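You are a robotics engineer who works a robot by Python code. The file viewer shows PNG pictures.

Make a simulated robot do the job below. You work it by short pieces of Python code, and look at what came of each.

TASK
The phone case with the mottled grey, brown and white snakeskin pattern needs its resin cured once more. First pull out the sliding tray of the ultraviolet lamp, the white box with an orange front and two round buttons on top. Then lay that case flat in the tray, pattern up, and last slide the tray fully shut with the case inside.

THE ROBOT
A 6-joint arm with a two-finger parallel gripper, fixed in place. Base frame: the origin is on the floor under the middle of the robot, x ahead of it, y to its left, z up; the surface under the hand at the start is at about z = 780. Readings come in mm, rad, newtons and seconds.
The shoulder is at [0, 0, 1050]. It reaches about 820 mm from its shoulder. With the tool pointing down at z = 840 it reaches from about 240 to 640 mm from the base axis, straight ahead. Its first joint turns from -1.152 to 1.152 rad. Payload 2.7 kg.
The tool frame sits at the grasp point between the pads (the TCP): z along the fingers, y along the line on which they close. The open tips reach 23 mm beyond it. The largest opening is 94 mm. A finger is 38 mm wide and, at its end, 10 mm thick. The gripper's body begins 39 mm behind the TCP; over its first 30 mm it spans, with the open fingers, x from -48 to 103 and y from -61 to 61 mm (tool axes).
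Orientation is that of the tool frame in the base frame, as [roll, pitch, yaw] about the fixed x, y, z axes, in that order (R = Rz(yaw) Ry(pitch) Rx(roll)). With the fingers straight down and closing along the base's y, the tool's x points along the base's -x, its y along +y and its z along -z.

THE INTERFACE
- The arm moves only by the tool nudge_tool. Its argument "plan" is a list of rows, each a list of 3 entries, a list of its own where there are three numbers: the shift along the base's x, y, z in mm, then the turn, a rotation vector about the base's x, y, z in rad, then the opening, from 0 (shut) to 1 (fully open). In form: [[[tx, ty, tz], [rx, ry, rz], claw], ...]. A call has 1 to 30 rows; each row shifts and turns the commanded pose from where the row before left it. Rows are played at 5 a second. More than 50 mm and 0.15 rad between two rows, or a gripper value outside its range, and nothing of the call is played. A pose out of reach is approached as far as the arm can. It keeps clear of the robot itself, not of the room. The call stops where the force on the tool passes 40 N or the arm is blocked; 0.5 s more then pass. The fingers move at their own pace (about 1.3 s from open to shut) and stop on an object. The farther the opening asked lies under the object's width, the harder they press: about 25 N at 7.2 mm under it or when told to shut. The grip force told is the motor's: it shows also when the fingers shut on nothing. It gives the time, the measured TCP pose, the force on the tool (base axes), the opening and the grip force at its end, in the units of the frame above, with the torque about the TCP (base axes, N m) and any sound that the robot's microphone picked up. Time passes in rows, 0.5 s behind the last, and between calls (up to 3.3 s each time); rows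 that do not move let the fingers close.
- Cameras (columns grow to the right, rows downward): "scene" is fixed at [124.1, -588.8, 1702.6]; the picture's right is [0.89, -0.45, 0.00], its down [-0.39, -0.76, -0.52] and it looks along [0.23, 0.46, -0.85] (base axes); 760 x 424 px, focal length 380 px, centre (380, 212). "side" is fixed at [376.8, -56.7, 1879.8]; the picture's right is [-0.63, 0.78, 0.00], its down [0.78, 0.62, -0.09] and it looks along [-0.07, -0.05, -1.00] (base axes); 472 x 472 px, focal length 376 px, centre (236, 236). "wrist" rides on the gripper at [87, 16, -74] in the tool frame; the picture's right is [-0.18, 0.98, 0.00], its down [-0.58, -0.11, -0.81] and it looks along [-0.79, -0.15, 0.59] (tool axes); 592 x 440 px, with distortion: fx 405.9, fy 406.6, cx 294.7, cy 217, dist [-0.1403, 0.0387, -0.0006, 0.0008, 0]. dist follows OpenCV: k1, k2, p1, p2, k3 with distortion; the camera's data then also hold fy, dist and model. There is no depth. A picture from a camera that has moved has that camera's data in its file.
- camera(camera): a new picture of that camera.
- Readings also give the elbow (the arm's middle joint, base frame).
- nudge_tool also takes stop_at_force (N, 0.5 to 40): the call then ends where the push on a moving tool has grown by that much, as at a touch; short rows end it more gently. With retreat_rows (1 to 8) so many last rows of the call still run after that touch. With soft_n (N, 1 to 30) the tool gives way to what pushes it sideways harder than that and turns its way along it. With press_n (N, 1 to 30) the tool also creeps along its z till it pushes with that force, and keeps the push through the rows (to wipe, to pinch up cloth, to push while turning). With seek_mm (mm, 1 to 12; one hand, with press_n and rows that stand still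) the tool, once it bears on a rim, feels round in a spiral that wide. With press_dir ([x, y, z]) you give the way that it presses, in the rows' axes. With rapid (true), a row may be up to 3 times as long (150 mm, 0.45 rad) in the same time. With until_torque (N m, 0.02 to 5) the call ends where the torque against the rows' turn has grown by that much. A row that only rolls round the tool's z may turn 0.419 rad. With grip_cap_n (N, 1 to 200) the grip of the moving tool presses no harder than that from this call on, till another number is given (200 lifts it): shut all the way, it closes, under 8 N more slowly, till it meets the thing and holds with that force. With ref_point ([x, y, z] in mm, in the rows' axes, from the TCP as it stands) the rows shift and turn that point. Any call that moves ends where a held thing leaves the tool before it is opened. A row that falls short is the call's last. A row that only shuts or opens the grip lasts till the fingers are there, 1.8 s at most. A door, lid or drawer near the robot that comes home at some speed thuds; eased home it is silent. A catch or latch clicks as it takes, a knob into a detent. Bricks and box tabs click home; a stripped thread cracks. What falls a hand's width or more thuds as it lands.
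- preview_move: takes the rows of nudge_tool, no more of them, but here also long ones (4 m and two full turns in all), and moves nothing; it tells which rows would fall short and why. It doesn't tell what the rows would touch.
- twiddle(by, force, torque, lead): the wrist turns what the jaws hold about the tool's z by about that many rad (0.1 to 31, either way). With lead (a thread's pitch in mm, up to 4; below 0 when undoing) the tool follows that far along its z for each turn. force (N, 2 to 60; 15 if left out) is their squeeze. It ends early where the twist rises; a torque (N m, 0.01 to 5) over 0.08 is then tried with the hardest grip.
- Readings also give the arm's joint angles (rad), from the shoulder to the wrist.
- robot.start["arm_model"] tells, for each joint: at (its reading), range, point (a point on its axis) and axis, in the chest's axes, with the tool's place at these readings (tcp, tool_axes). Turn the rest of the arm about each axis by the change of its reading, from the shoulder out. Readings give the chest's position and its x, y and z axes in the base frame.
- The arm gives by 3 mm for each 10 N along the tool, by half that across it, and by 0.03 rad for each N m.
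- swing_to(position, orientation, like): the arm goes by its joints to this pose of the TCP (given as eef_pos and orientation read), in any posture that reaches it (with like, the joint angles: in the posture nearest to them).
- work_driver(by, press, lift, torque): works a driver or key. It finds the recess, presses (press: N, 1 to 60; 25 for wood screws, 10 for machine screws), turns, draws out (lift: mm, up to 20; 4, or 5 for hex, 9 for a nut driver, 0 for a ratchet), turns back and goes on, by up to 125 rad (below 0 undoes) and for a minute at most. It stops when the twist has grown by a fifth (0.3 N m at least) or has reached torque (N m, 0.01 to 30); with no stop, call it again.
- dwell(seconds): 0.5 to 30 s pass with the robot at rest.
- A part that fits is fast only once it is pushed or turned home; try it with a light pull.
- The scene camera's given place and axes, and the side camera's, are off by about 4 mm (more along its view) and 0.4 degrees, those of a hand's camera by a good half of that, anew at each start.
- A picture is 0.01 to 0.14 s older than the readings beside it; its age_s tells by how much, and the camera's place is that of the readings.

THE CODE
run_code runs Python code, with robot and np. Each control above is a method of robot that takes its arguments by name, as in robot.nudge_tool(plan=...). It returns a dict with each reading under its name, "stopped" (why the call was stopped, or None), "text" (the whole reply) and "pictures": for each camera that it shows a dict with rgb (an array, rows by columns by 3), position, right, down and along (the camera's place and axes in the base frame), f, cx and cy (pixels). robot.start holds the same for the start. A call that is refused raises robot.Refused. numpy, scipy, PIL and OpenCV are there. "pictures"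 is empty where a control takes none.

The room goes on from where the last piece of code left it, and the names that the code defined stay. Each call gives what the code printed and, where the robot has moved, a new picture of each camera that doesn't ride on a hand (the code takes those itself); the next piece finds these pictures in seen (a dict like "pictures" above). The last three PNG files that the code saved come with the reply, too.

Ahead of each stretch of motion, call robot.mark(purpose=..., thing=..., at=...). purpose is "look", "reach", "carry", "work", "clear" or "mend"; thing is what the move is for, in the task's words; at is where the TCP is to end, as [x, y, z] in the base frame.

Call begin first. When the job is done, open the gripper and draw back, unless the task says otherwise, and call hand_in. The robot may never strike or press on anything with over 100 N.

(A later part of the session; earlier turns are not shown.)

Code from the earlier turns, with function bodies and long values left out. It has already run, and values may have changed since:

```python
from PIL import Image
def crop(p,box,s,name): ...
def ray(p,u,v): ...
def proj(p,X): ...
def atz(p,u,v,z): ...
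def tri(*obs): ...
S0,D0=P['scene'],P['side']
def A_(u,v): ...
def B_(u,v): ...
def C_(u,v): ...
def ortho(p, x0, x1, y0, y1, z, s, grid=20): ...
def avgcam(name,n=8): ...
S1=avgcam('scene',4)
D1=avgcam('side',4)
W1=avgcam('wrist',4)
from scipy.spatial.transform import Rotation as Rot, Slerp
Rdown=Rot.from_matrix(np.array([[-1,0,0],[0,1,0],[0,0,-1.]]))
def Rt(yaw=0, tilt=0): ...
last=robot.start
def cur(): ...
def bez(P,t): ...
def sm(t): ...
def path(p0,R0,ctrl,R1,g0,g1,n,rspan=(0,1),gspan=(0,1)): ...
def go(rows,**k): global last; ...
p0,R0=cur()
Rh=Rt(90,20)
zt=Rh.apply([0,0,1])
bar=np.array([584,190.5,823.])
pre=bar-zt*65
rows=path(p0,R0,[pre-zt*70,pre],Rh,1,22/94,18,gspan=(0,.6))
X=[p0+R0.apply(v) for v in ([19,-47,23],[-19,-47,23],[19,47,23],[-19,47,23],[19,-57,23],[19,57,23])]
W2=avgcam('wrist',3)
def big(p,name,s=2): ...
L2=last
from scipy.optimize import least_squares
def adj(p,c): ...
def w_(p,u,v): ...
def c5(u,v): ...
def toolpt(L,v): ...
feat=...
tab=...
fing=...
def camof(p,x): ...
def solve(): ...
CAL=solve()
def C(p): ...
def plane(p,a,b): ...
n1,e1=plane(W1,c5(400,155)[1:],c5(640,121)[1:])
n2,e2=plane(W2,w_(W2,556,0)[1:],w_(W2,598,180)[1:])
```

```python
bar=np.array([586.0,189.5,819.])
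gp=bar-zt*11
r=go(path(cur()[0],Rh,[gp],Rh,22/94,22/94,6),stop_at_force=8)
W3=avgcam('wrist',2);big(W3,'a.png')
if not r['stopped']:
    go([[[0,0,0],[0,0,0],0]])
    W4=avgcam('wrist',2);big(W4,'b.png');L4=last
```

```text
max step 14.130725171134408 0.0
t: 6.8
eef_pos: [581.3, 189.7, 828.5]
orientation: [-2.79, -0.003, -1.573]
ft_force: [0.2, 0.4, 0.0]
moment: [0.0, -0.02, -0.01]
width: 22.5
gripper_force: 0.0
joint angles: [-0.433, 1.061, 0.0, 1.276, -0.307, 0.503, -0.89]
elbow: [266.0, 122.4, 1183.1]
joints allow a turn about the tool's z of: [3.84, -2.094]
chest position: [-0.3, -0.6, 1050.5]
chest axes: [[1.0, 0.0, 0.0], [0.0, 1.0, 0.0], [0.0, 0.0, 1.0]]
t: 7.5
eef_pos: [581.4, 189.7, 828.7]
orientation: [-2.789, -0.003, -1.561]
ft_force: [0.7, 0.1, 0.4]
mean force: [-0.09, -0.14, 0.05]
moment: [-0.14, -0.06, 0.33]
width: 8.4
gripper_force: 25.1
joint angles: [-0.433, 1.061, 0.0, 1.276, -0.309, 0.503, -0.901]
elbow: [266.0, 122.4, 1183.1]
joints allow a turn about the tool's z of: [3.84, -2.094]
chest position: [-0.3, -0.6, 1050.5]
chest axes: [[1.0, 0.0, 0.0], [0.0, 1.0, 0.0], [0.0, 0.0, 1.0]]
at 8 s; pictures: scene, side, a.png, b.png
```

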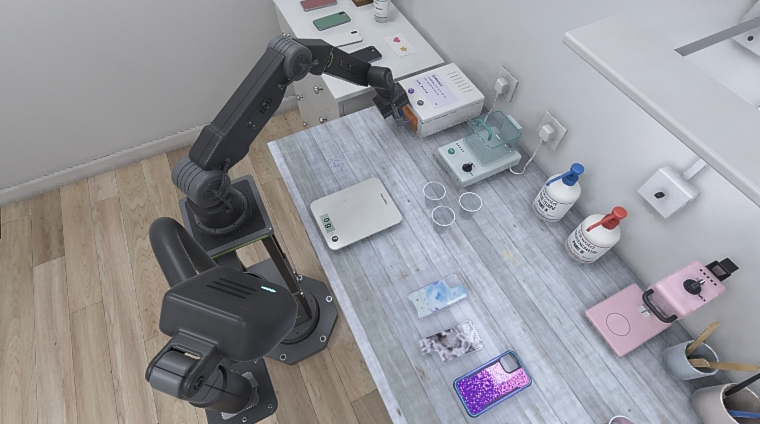

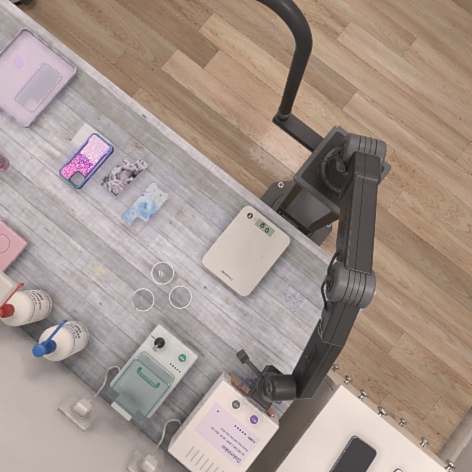

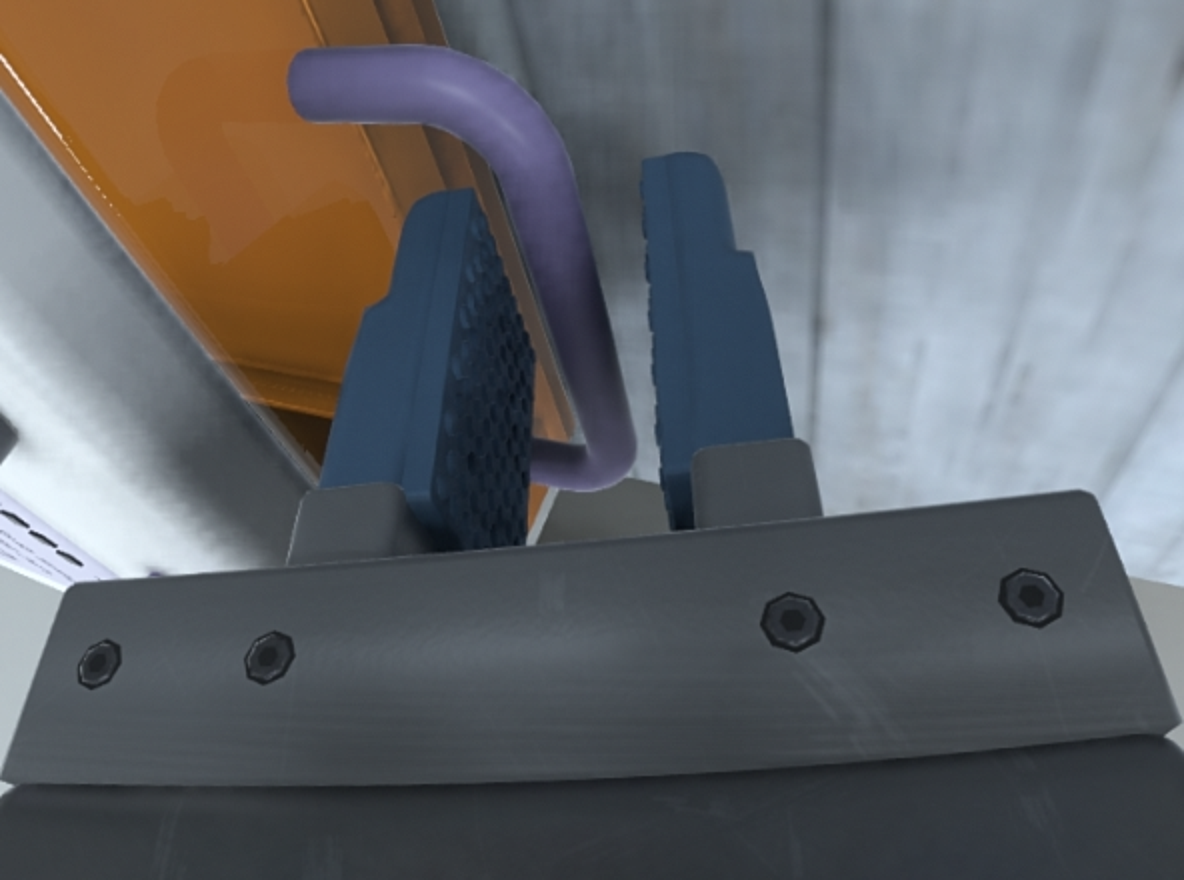

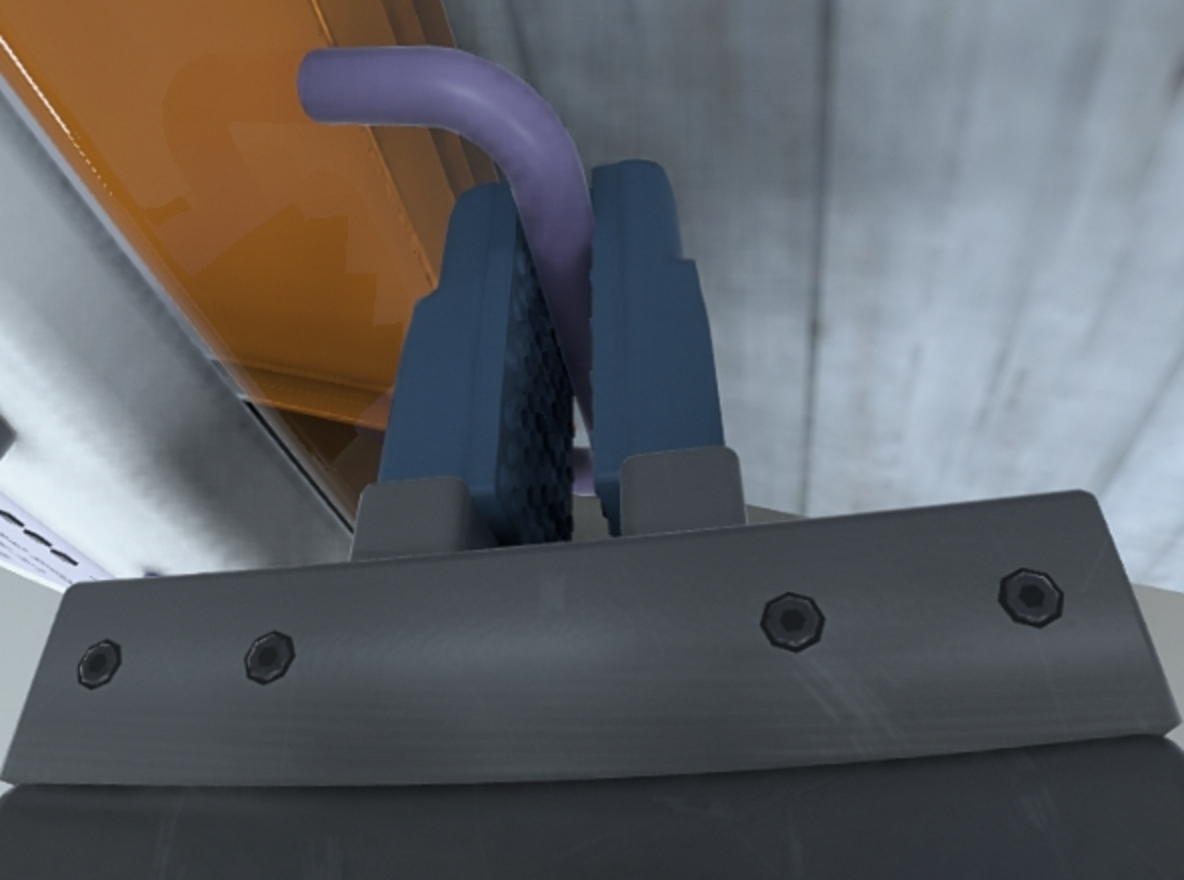

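```python
shutp=cur()[0].copy()
robot.mark(purpose='work',thing='sliding tray of the ultraviolet lamp (pull out)',at=(shutp+[-160,0,0]).tolist())
r=go([[[-5,0,0],[0,0,0],0]]*30,stop_at_force=10)
W5=avgcam('wrist',2);big(W5,'a.png')
S=avgcam('scene',2);D=avgcam('side',2)
crop(S,(320,40,500,180),6,'b.png');crop(D,(160,310,330,472),6,'c.png')
```

```text
t: 13.9
eef_pos: [432.6, 190.8, 830.5]
orientation: [-2.787, -0.006, -1.562]
ft_force: [0.3, 2.2, 0.8]
moment: [-0.23, -0.11, 0.33]
width: 8.4
gripper_force: 25.3
joint angles: [-0.494, 0.747, 0.0, 2.049, -1.388, 0.171, 0.272]
elbow: [207.2, 112.7, 1264.5]
joints allow a turn about the tool's z of: [2.793, -3.316]
chest position: [-0.3, -0.6, 1050.5]
chest axes: [[1.0, 0.0, 0.0], [0.0, 1.0, 0.0], [0.0, 0.0, 1.0]]
at 14 s; pictures: scene, side, a.png, b.png, c.png
```

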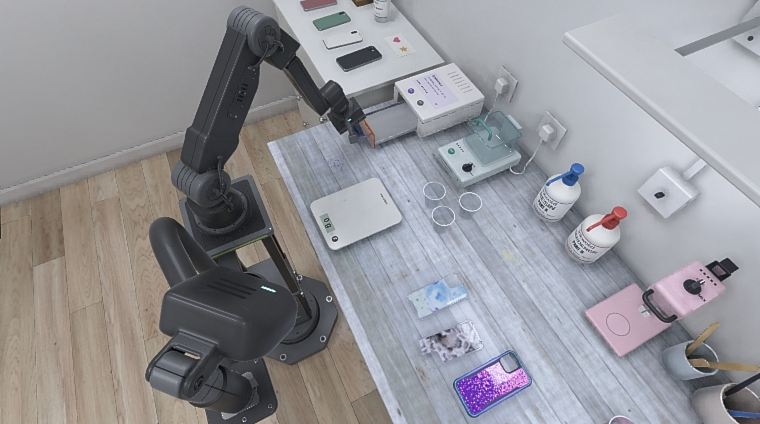

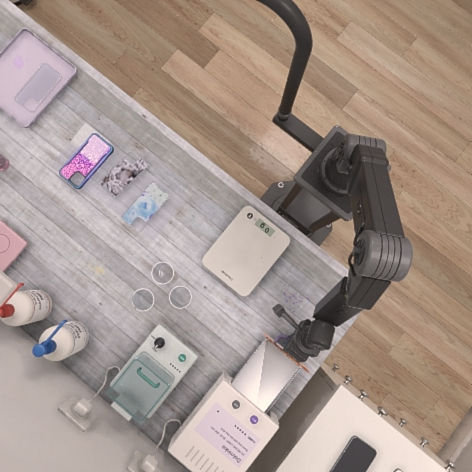

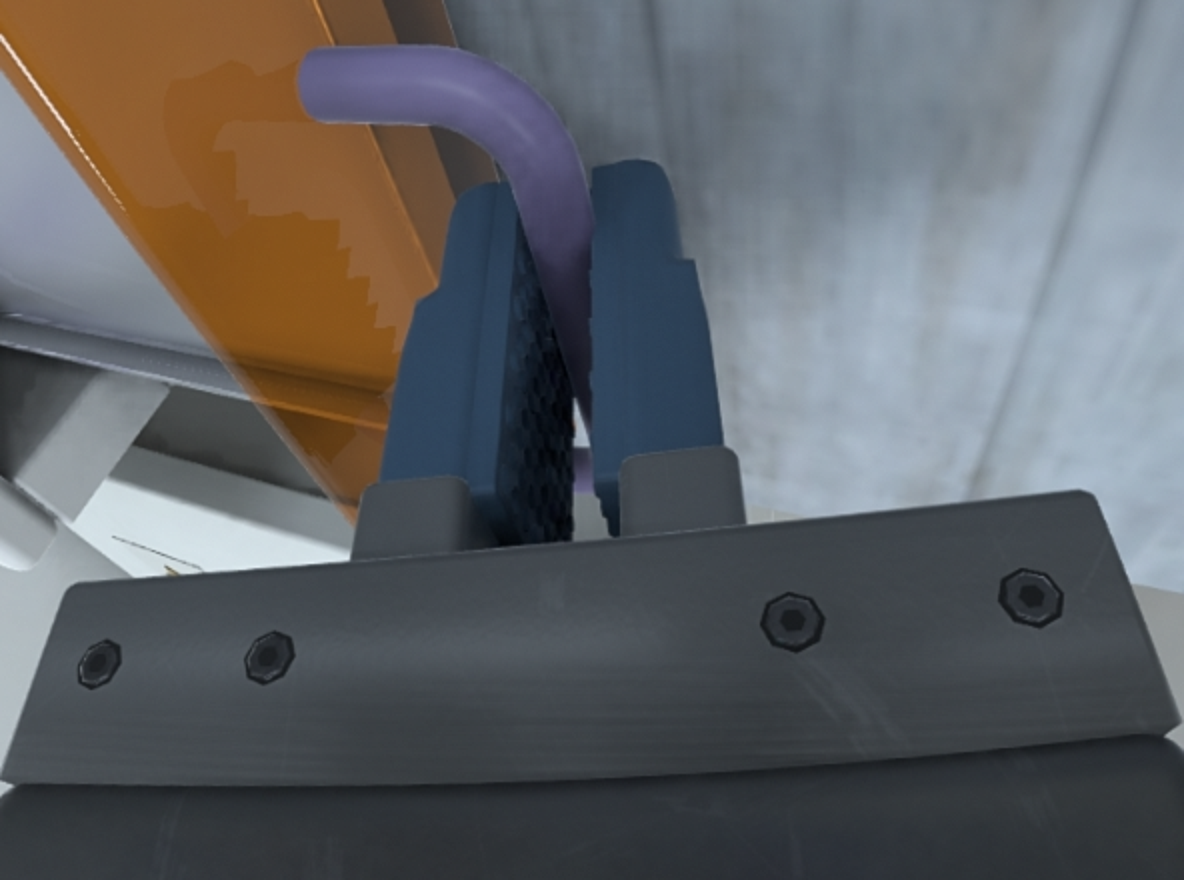

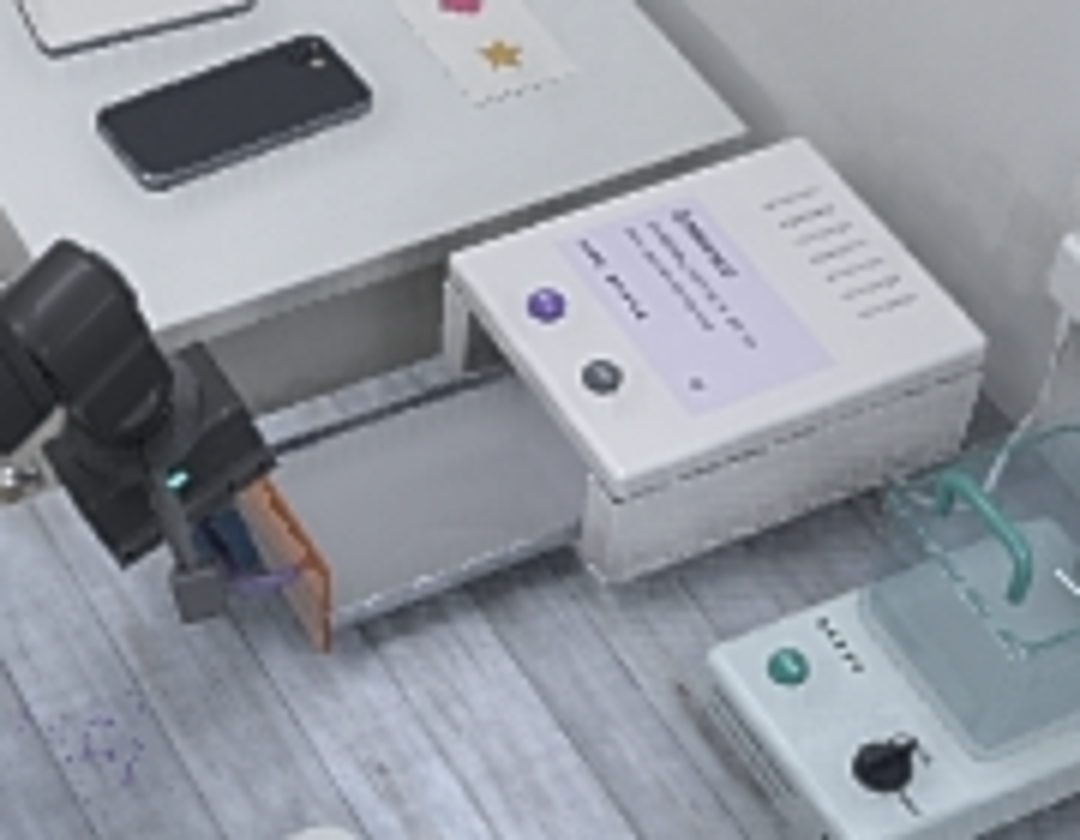

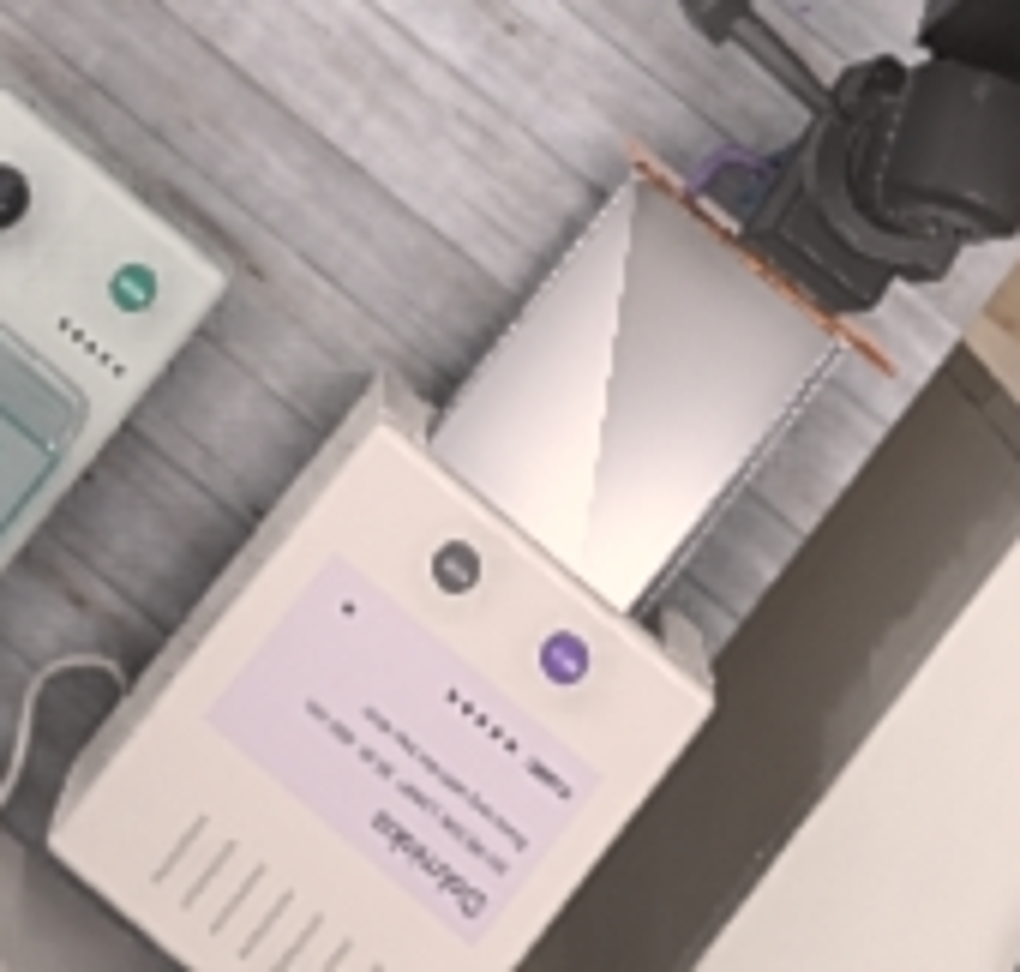

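```python
robot.mark(purpose='work',thing='sliding tray of the ultraviolet lamp (pull out)',at=(shutp+[-185,0,0]).tolist())
r=go([[[-4,0.04,0],[0,0,0],0]]*9,stop_at_force=4)
W5=avgcam('wrist',2);big(W5,'a.png')
S=avgcam('scene',2);D=avgcam('side',2)
crop(S,(320,40,500,180),6,'b.png');crop(D,(160,310,330,472),6,'c.png')
```

```text
t: 16.1
eef_pos: [396.4, 190.1, 829.2]
orientation: [-2.785, -0.006, -1.562]
ft_force: [-0.2, 2.0, -1.0]
moment: [-0.21, -0.06, 0.36]
width: 8.4
gripper_force: 25.5
joint angles: [-0.487, 0.695, 0.0, 2.171, -1.805, 0.171, 0.688]
elbow: [200.4, 106.2, 1279.8]
joints allow a turn about the tool's z of: [2.269, -3.665]
chest position: [-0.3, -0.6, 1050.5]
chest axes: [[1.0, 0.0, 0.0], [0.0, 1.0, 0.0], [0.0, 0.0, 1.0]]
at 16 s; pictures: scene, side, a.png, b.png, c.png
```

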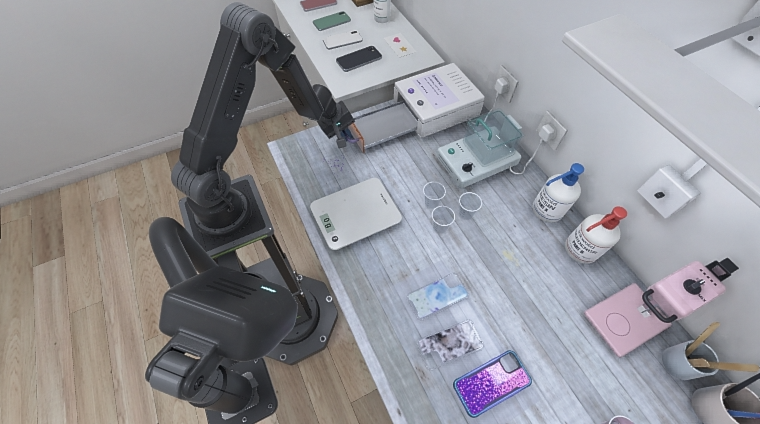

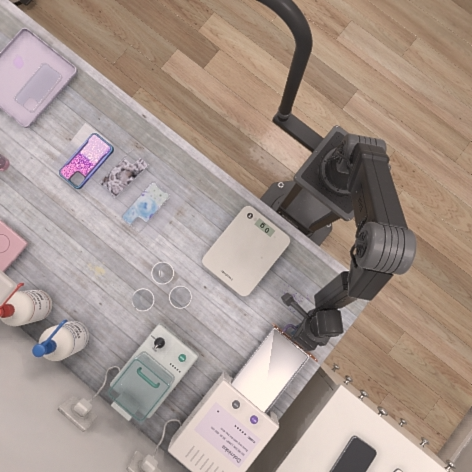

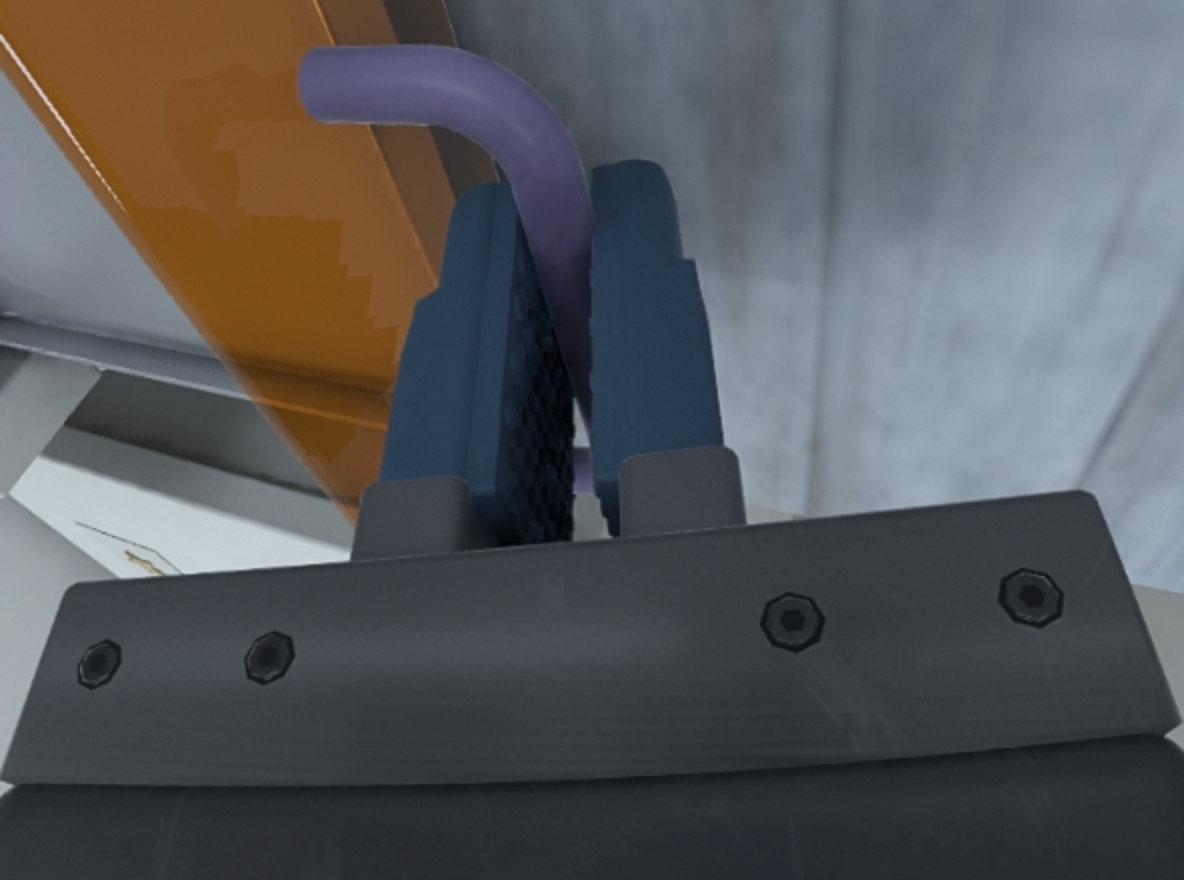

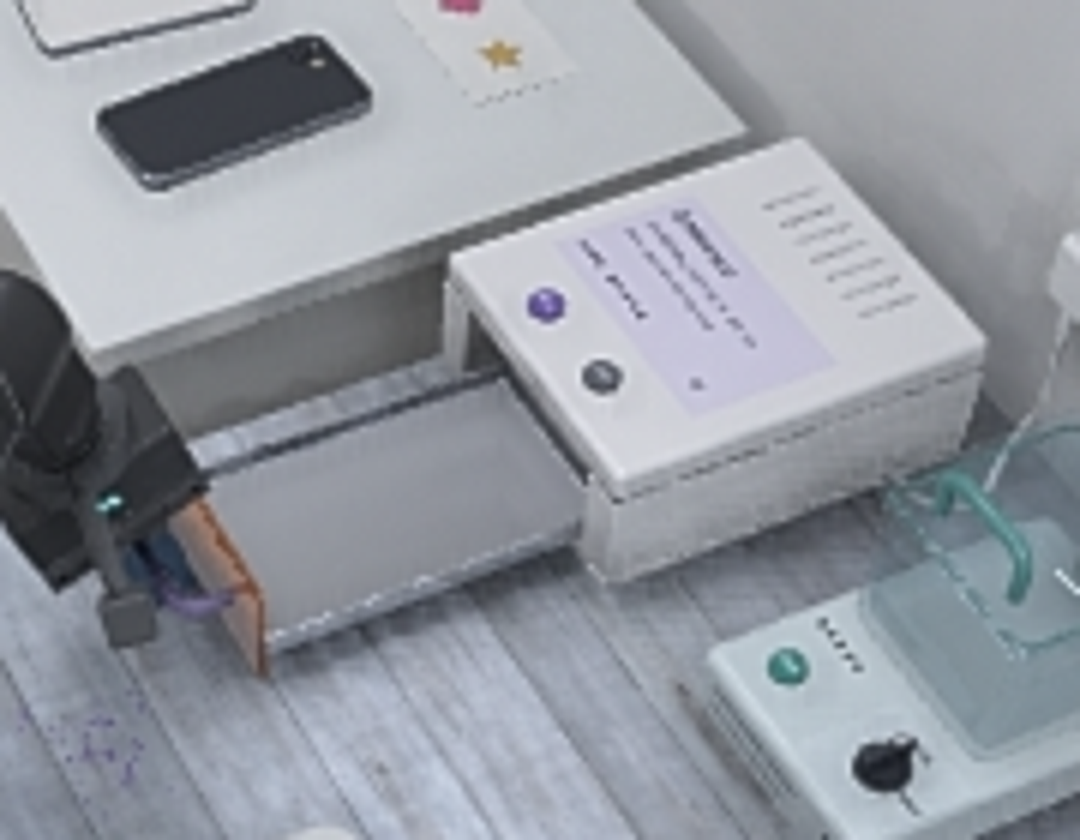

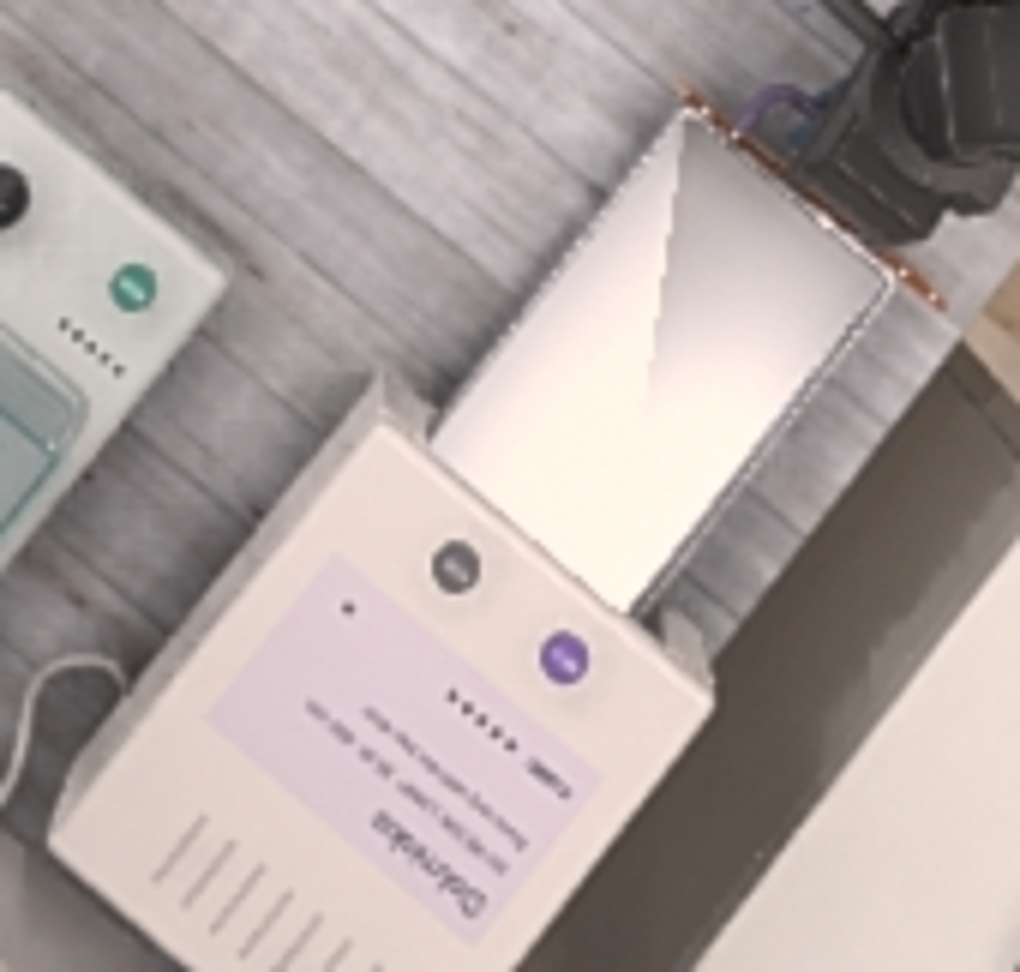

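```python
openp=cur()[0].copy()
Image.fromarray(np.hstack([ortho(C(S),270,470,-600,-400,789,3.5),ortho(C(D),270,470,-600,-400,789,3.5)])).save('a.png')
Image.fromarray(np.hstack([ortho(C(S),380,660,90,290,800,3.2),ortho(C(D),380,660,90,290,800,3.2)])).save('b.png')
# rim of the tray seen through the front, from two wrist views
n1,e1=plane(W1,c5(246,271)[1:],c5(855,190)[1:]);n2,e2=plane(W2,w_(W2,428,0)[1:],w_(W2,497,200)[1:]);n3,e3=plane(W3,w_(W3,305,0)[1:],w_(W3,398,205)[1:])
for y in (160,190,220):
    print(y,np.linalg.solve([[n1[0],n1[2]],[n2[0],n2[2]]],[e1-n1[1]*y,e2-n2[1]*y]),np.linalg.solve([[n3[0],n3[2]],[n2[0],n2[2]]],[e3-n3[1]*y,e2-n2[1]*y]))
def atx(p,u,v,x):
    o,d=ray(C(p),u,v); return o+d*(x-o[0])/d[0]
for uv in ((246,271),(855,190),(247,226),(857,143)): print(atx(*c5(*uv),619))
```

```text
160 [623.7 802.9] [622.3 805. ]
190 [622.  805.1] [621.8 805.3]
220 [620.2 807.2] [621.4 805.6]
[619.  127.7 807.6]
[619.  250.7 808.8]
[619.  126.8 794.3]
[619.  252.5 795.5]
at 16 s; pictures: a.png, b.png
```

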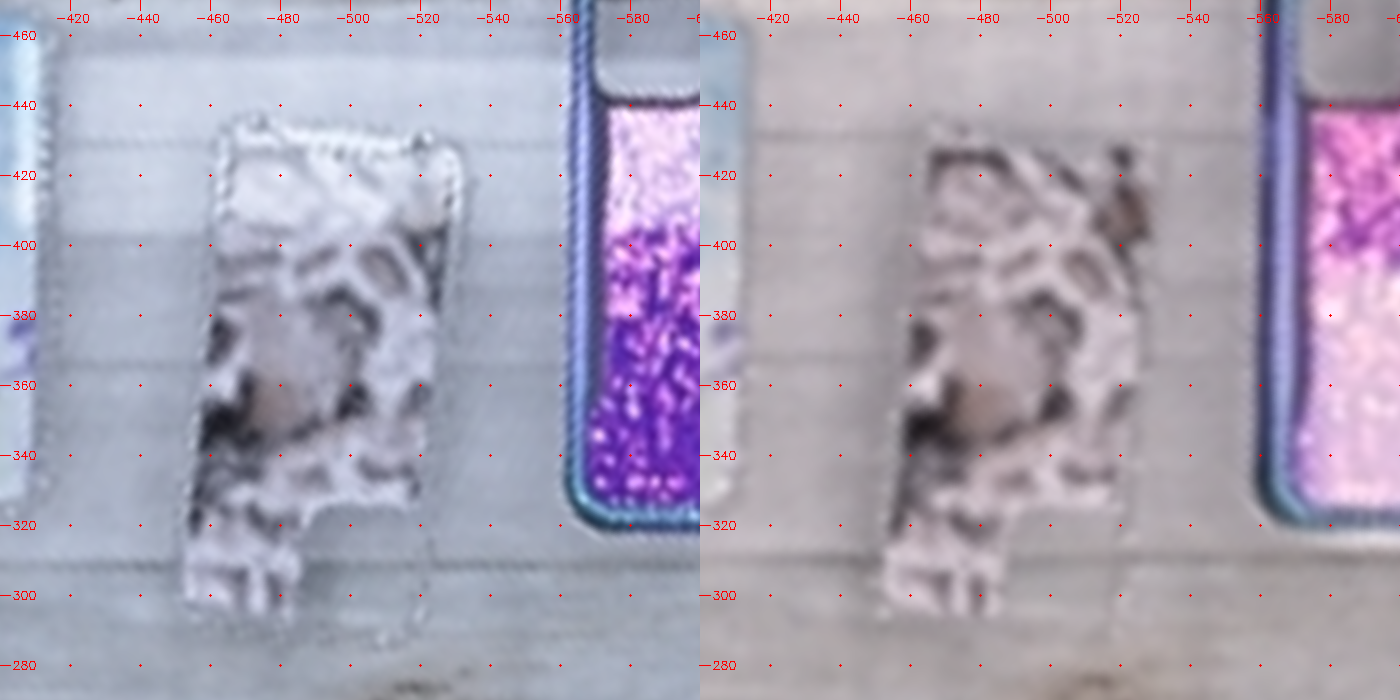

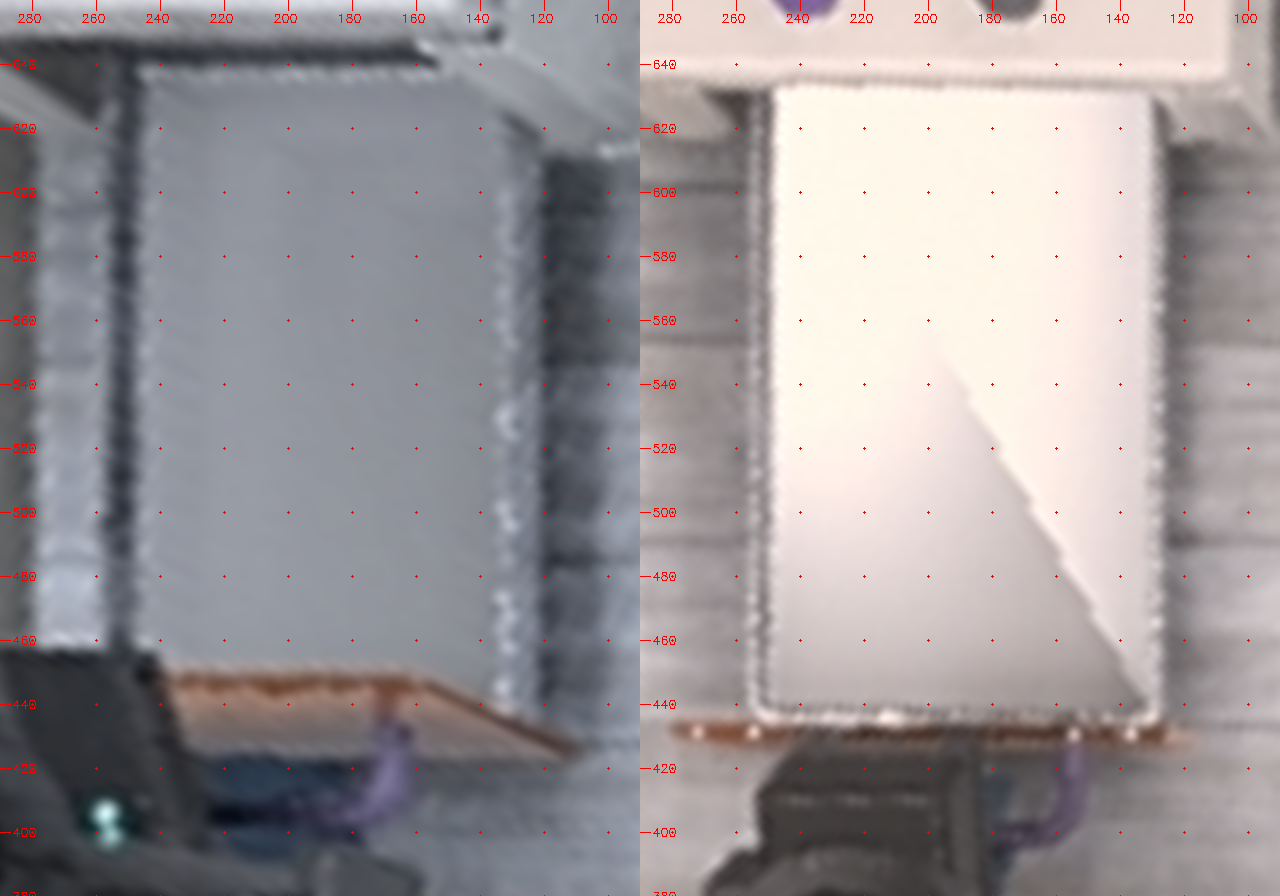

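```python
AM=robot.start['arm_model']
def fk(q):
    p=np.array(AM['tcp']);R=Rot.from_matrix(np.array(AM['tool_axes']).T)
    for j in range(6,-1,-1):
        r=Rot.from_rotvec(np.array(AM['axis'][j])*(q[j]-AM['at'][j]));c=np.array(AM['point'][j])
        p=c+r.apply(p-c);R=r*R
    return p+[0,0,1050],R
def ik(p,R,q):
    f=lambda x:np.r_[fk(np.insert(x,2,0))[0]-p,300*(fk(np.insert(x,2,0))[1]*R.inv()).as_rotvec()]
    return np.insert(least_squares(f,np.delete(q,2)).x,2,0)
def show(rows):
    p,R=cur();q=np.array(last['joint angles'])
    for r in rows:
        p=p+r[0];R=Rot.from_rotvec(r[1])*R;q=ik(p,R,q);print(p,np.round(q,2).tolist(),round(r[2]*94))
p0,R0=cur()
casec=np.array([361.5,-490.5]);Rc=Rt(-5.5)
hov=np.array([*casec,865.])
def poses2rows(ps,p0,R0):
    rows=[]
    for p,R,g in ps:
        rows.append([(p-p0).tolist(),(R*R0.inv()).as_rotvec().tolist(),float(g)]);p0,R0=p,R
    print('max step',max(np.linalg.norm(r[0]) for r in rows),max(np.linalg.norm(r[1]) for r in rows))
    return rows
def sp(t,a,b): return sm((t-a)/(b-a))
n=29;ps=[]
up=-zt*110
for i in range(1,n+1):
    t=i/n
    top=p0+up
    p=p0+up*sp(t,0,.36)+np.r_[hov[:2]-top[:2],0]*sp(t,.18,.97)+np.r_[0,0,hov[2]-top[2]]*sp(t,.6,1)
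    R=Rt(90-95.5*sp(t,.18,.95),20*(1-sp(t,.09,.45)))
    ps.append((p,R,(19+75*sp(t,.3,.8))/94))
rows=[[[0,0,0],[0,0,0],19/94]]+poses2rows(ps,p0,Rh)
show(rows);print(robot.preview_move(plan=rows)['text'])
```

```text
max step 44.52298279093189 0.11187852816680463
[396.4 190.1 829.2] [-0.49, 0.7, 0.0, 2.17, -1.81, 0.17, 0.69] 19
[395.4 190.1 831.9] [-0.49, 0.69, 0.0, 2.18, -1.79, 0.17, 0.67] 19
[392.8 190.1 839.1] [-0.5, 0.66, 0.0, 2.19, -1.72, 0.17, 0.61] 19
[388.9 190.1 849.9] [-0.52, 0.63, 0.0, 2.21, -1.59, 0.18, 0.5] 19
[384.1 190.1 863.1] [-0.56, 0.58, 0.0, 2.22, -1.29, 0.19, 0.24] 19
[378.8 190.1 877.6] [-0.61, 0.54, 0.0, 2.19, -0.87, 0.23, -0.13] 19
[373.4 187.8 892.4] [-0.63, 0.5, 0.0, 2.16, -0.55, 0.31, -0.43] 19
[368.4 178.4 906.3] [-0.62, 0.46, 0.0, 2.13, -0.35, 0.39, -0.62] 19
[364.1 162.5 918.3] [-0.58, 0.42, 0.0, 2.12, -0.22, 0.46, -0.74] 19
[360.9 140.6 927.2] [-0.53, 0.39, 0.0, 2.12, -0.13, 0.53, -0.82] 19
[359.3 113.6 932. ] [-0.45, 0.37, 0.0, 2.12, -0.07, 0.58, -0.88] 21
[359.2  82.  932.6] [-0.37, 0.36, 0.0, 2.12, -0.03, 0.62, -0.91] 24
[359.4  46.6 932.6] [-0.27, 0.36, 0.0, 2.13, -0.02, 0.64, -0.93] 29
[359.5   7.9 932.6] [-0.16, 0.35, 0.0, 2.13, -0.01, 0.65, -0.95] 35
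[359.7 -33.2 932.6] [-0.05, 0.36, 0.0, 2.13, -0.01, 0.65, -0.96] 42
[359.8 -76.1 932.6] [0.07, 0.37, 0.0, 2.1, -0.01, 0.66, -0.97] 49
[ 360.  -120.2  932.6] [0.19, 0.4, 0.0, 2.06, -0.01, 0.68, -0.97] 57
[ 360.2 -164.7  932.6] [0.3, 0.44, 0.0, 1.99, -0.01, 0.71, -0.97] 65
[ 360.4 -209.   932. ] [0.41, 0.49, 0.0, 1.91, -0.01, 0.74, -0.97] 72
[ 360.5 -252.4  929.1] [0.5, 0.55, 0.0, 1.81, -0.01, 0.78, -0.95] 79
[ 360.7 -294.2  923.9] [0.58, 0.62, 0.0, 1.7, -0.01, 0.81, -0.93] 85
[ 360.9 -333.8  917.1] [0.65, 0.7, 0.0, 1.59, -0.01, 0.85, -0.9] 89
[ 361.  -370.4  909.1] [0.7, 0.78, 0.0, 1.46, -0.01, 0.9, -0.87] 93
[ 361.2 -403.4  900.5] [0.75, 0.87, 0.0, 1.33, -0.01, 0.94, -0.84] 94
[ 361.3 -432.1  891.8] [0.79, 0.95, 0.0, 1.2, -0.01, 0.99, -0.81] 94
[ 361.4 -455.9  883.6] [0.81, 1.02, 0.0, 1.07, -0.01, 1.04, -0.79] 94
[ 361.4 -473.9  876.2] [0.84, 1.09, 0.0, 0.96, -0.01, 1.08, -0.77] 94
[ 361.5 -485.7  870.3] [0.85, 1.14, 0.0, 0.88, -0.01, 1.11, -0.76] 94
[ 361.5 -490.4  866.4] [0.85, 1.17, 0.0, 0.85, -0.01, 1.12, -0.76] 94
[ 361.5 -490.5  865. ] [0.85, 1.17, 0.0, 0.85, -0.01, 1.12, -0.76] 94
every row is in reach
at 16 s; pictures: scene, side
```

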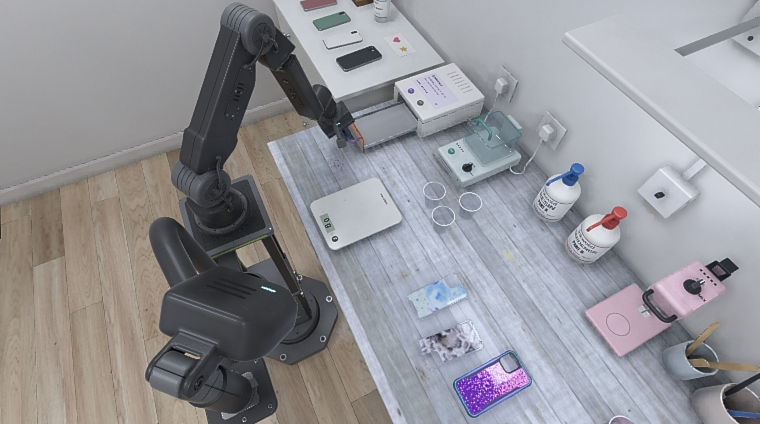

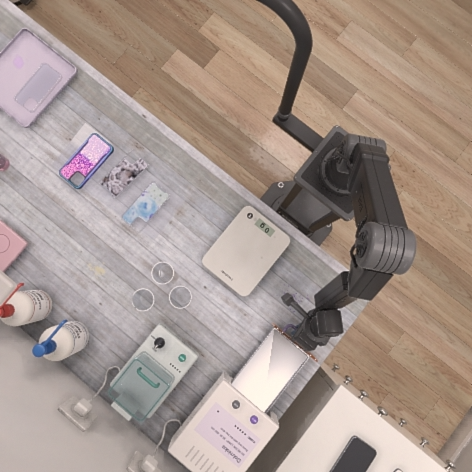

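```python
robot.mark(purpose='clear',thing='handle of the sliding tray',at=p0.tolist())
go(rows[:1])
robot.mark(purpose='reach',thing='phone case with the snakeskin pattern',at=[*casec.tolist(),805])
go(rows[1:])
W6=avgcam('wrist',3);big(W6,'a.png');L6=last
Image.fromarray(ortho(C(W6),300,470,-590,-390,789,5,10)).save('b.png')
```

```text
t: 16.9
eef_pos: [395.4, 190.6, 829.0]
orientation: [-2.794, -0.003, -1.569]
ft_force: [-0.4, 0.0, 0.1]
mean force: [0.04, 0.74, -0.06]
moment: [-0.02, 0.02, 0.01]
width: 19.7
gripper_force: 0.1
joint angles: [-0.49, 0.693, 0.0, 2.171, -1.763, 0.168, 0.658]
elbow: [199.5, 108.2, 1277.9]
joints allow a turn about the tool's z of: [2.269, -3.665]
chest position: [-0.3, -0.6, 1050.5]
chest axes: [[1.0, 0.0, 0.0], [0.0, 1.0, 0.0], [0.0, 0.0, 1.0]]
t: 23.0
eef_pos: [359.6, -491.6, 864.8]
orientation: [3.138, -0.002, 3.046]
ft_force: [-0.4, 0.3, -1.1]
moment: [0.0, -0.01, -0.01]
width: 91.9
gripper_force: 0.0
joint angles: [0.857, 1.175, 0.0, 0.836, 0.0, 1.134, -0.763]
elbow: [198.9, -230.8, 1145.4]
joints allow a turn about the tool's z of: [3.665, -2.094]
chest position: [-0.3, -0.6, 1050.5]
chest axes: [[1.0, 0.0, 0.0], [0.0, 1.0, 0.0], [0.0, 0.0, 1.0]]
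at 23 s; pictures: scene, side, a.png, b.png
```

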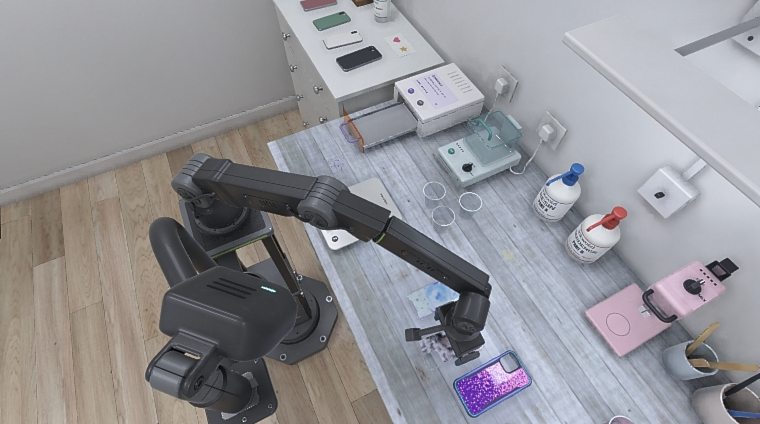

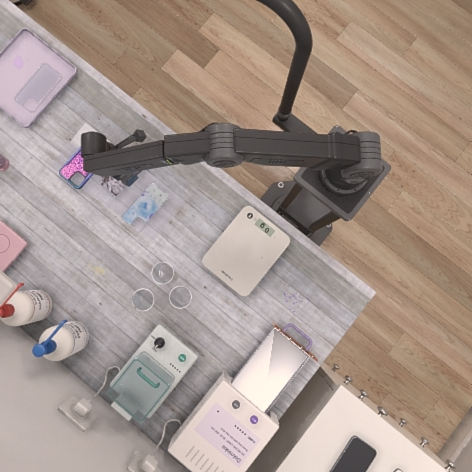

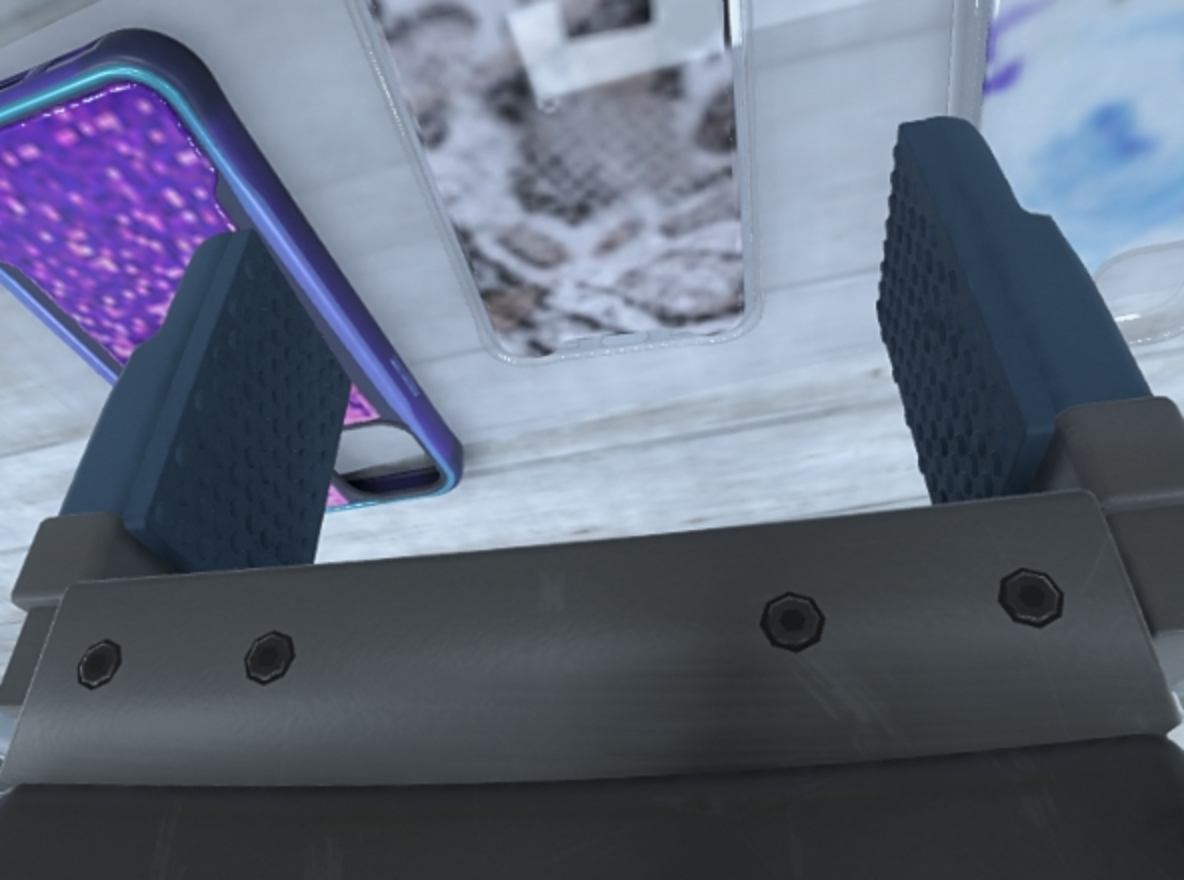

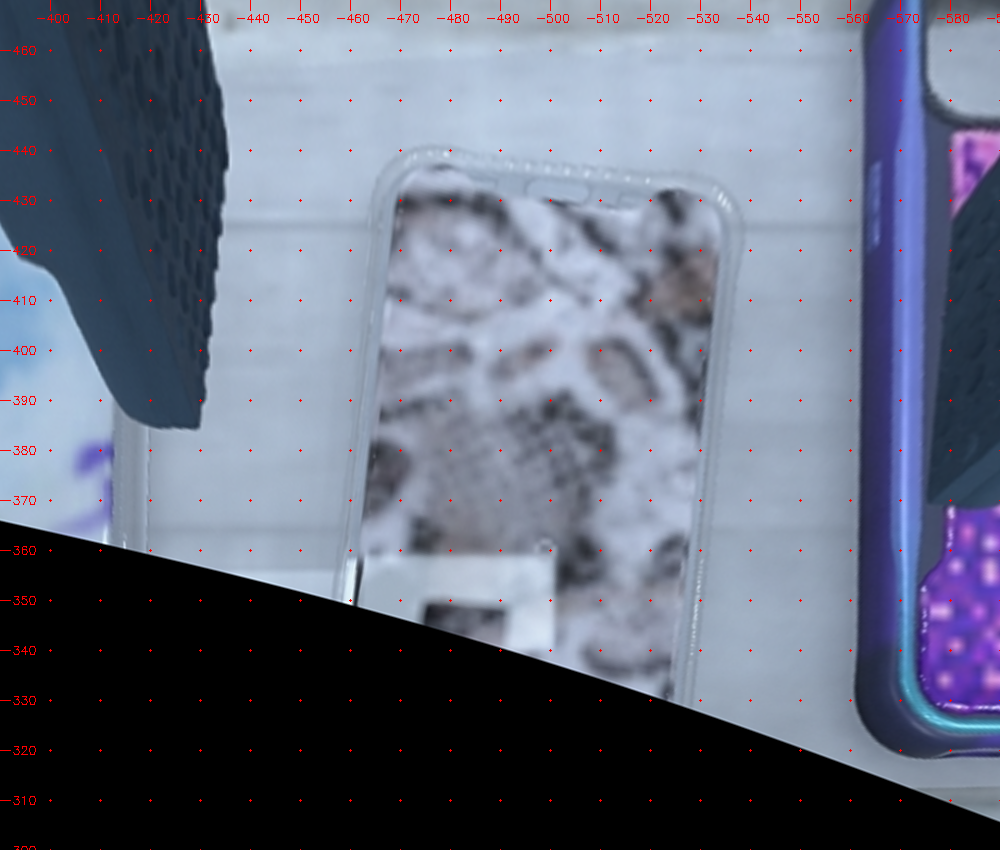

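```python
gc=np.array([363,-494.5,805.])
robot.mark(purpose='reach',thing='phone case with the snakeskin pattern',at=gc.tolist())
p0,R0=cur()
n=12
rows=[[((gc-p0)/n).tolist(),[0,0,-0.002/n],88/94]]*n
r=go(rows,stop_at_force=4)
W7=avgcam('wrist',3);big(W7,'a.png');L7=last
Image.fromarray(ortho(C(W7),300,470,-590,-390,791,5,10)).save('b.png')
Image.fromarray(ortho(C(W6),300,470,-590,-390,791,5,10)).save('c.png')
```

```text
t: 25.8
eef_pos: [365.5, -492.6, 804.8]
orientation: [3.138, -0.003, 3.046]
ft_force: [-0.8, 0.1, 0.1]
moment: [0.02, 0.03, 0.02]
width: 88.1
gripper_force: 0.1
joint angles: [0.855, 1.319, 0.0, 0.744, 0.0, 1.084, -0.759]
elbow: [206.7, -237.3, 1100.7]
joints allow a turn about the tool's z of: [3.665, -2.269]
chest position: [-0.3, -0.6, 1050.5]
chest axes: [[1.0, 0.0, 0.0], [0.0, 1.0, 0.0], [0.0, 0.0, 1.0]]
at 26 s; pictures: scene, side, a.png, b.png, c.png
```

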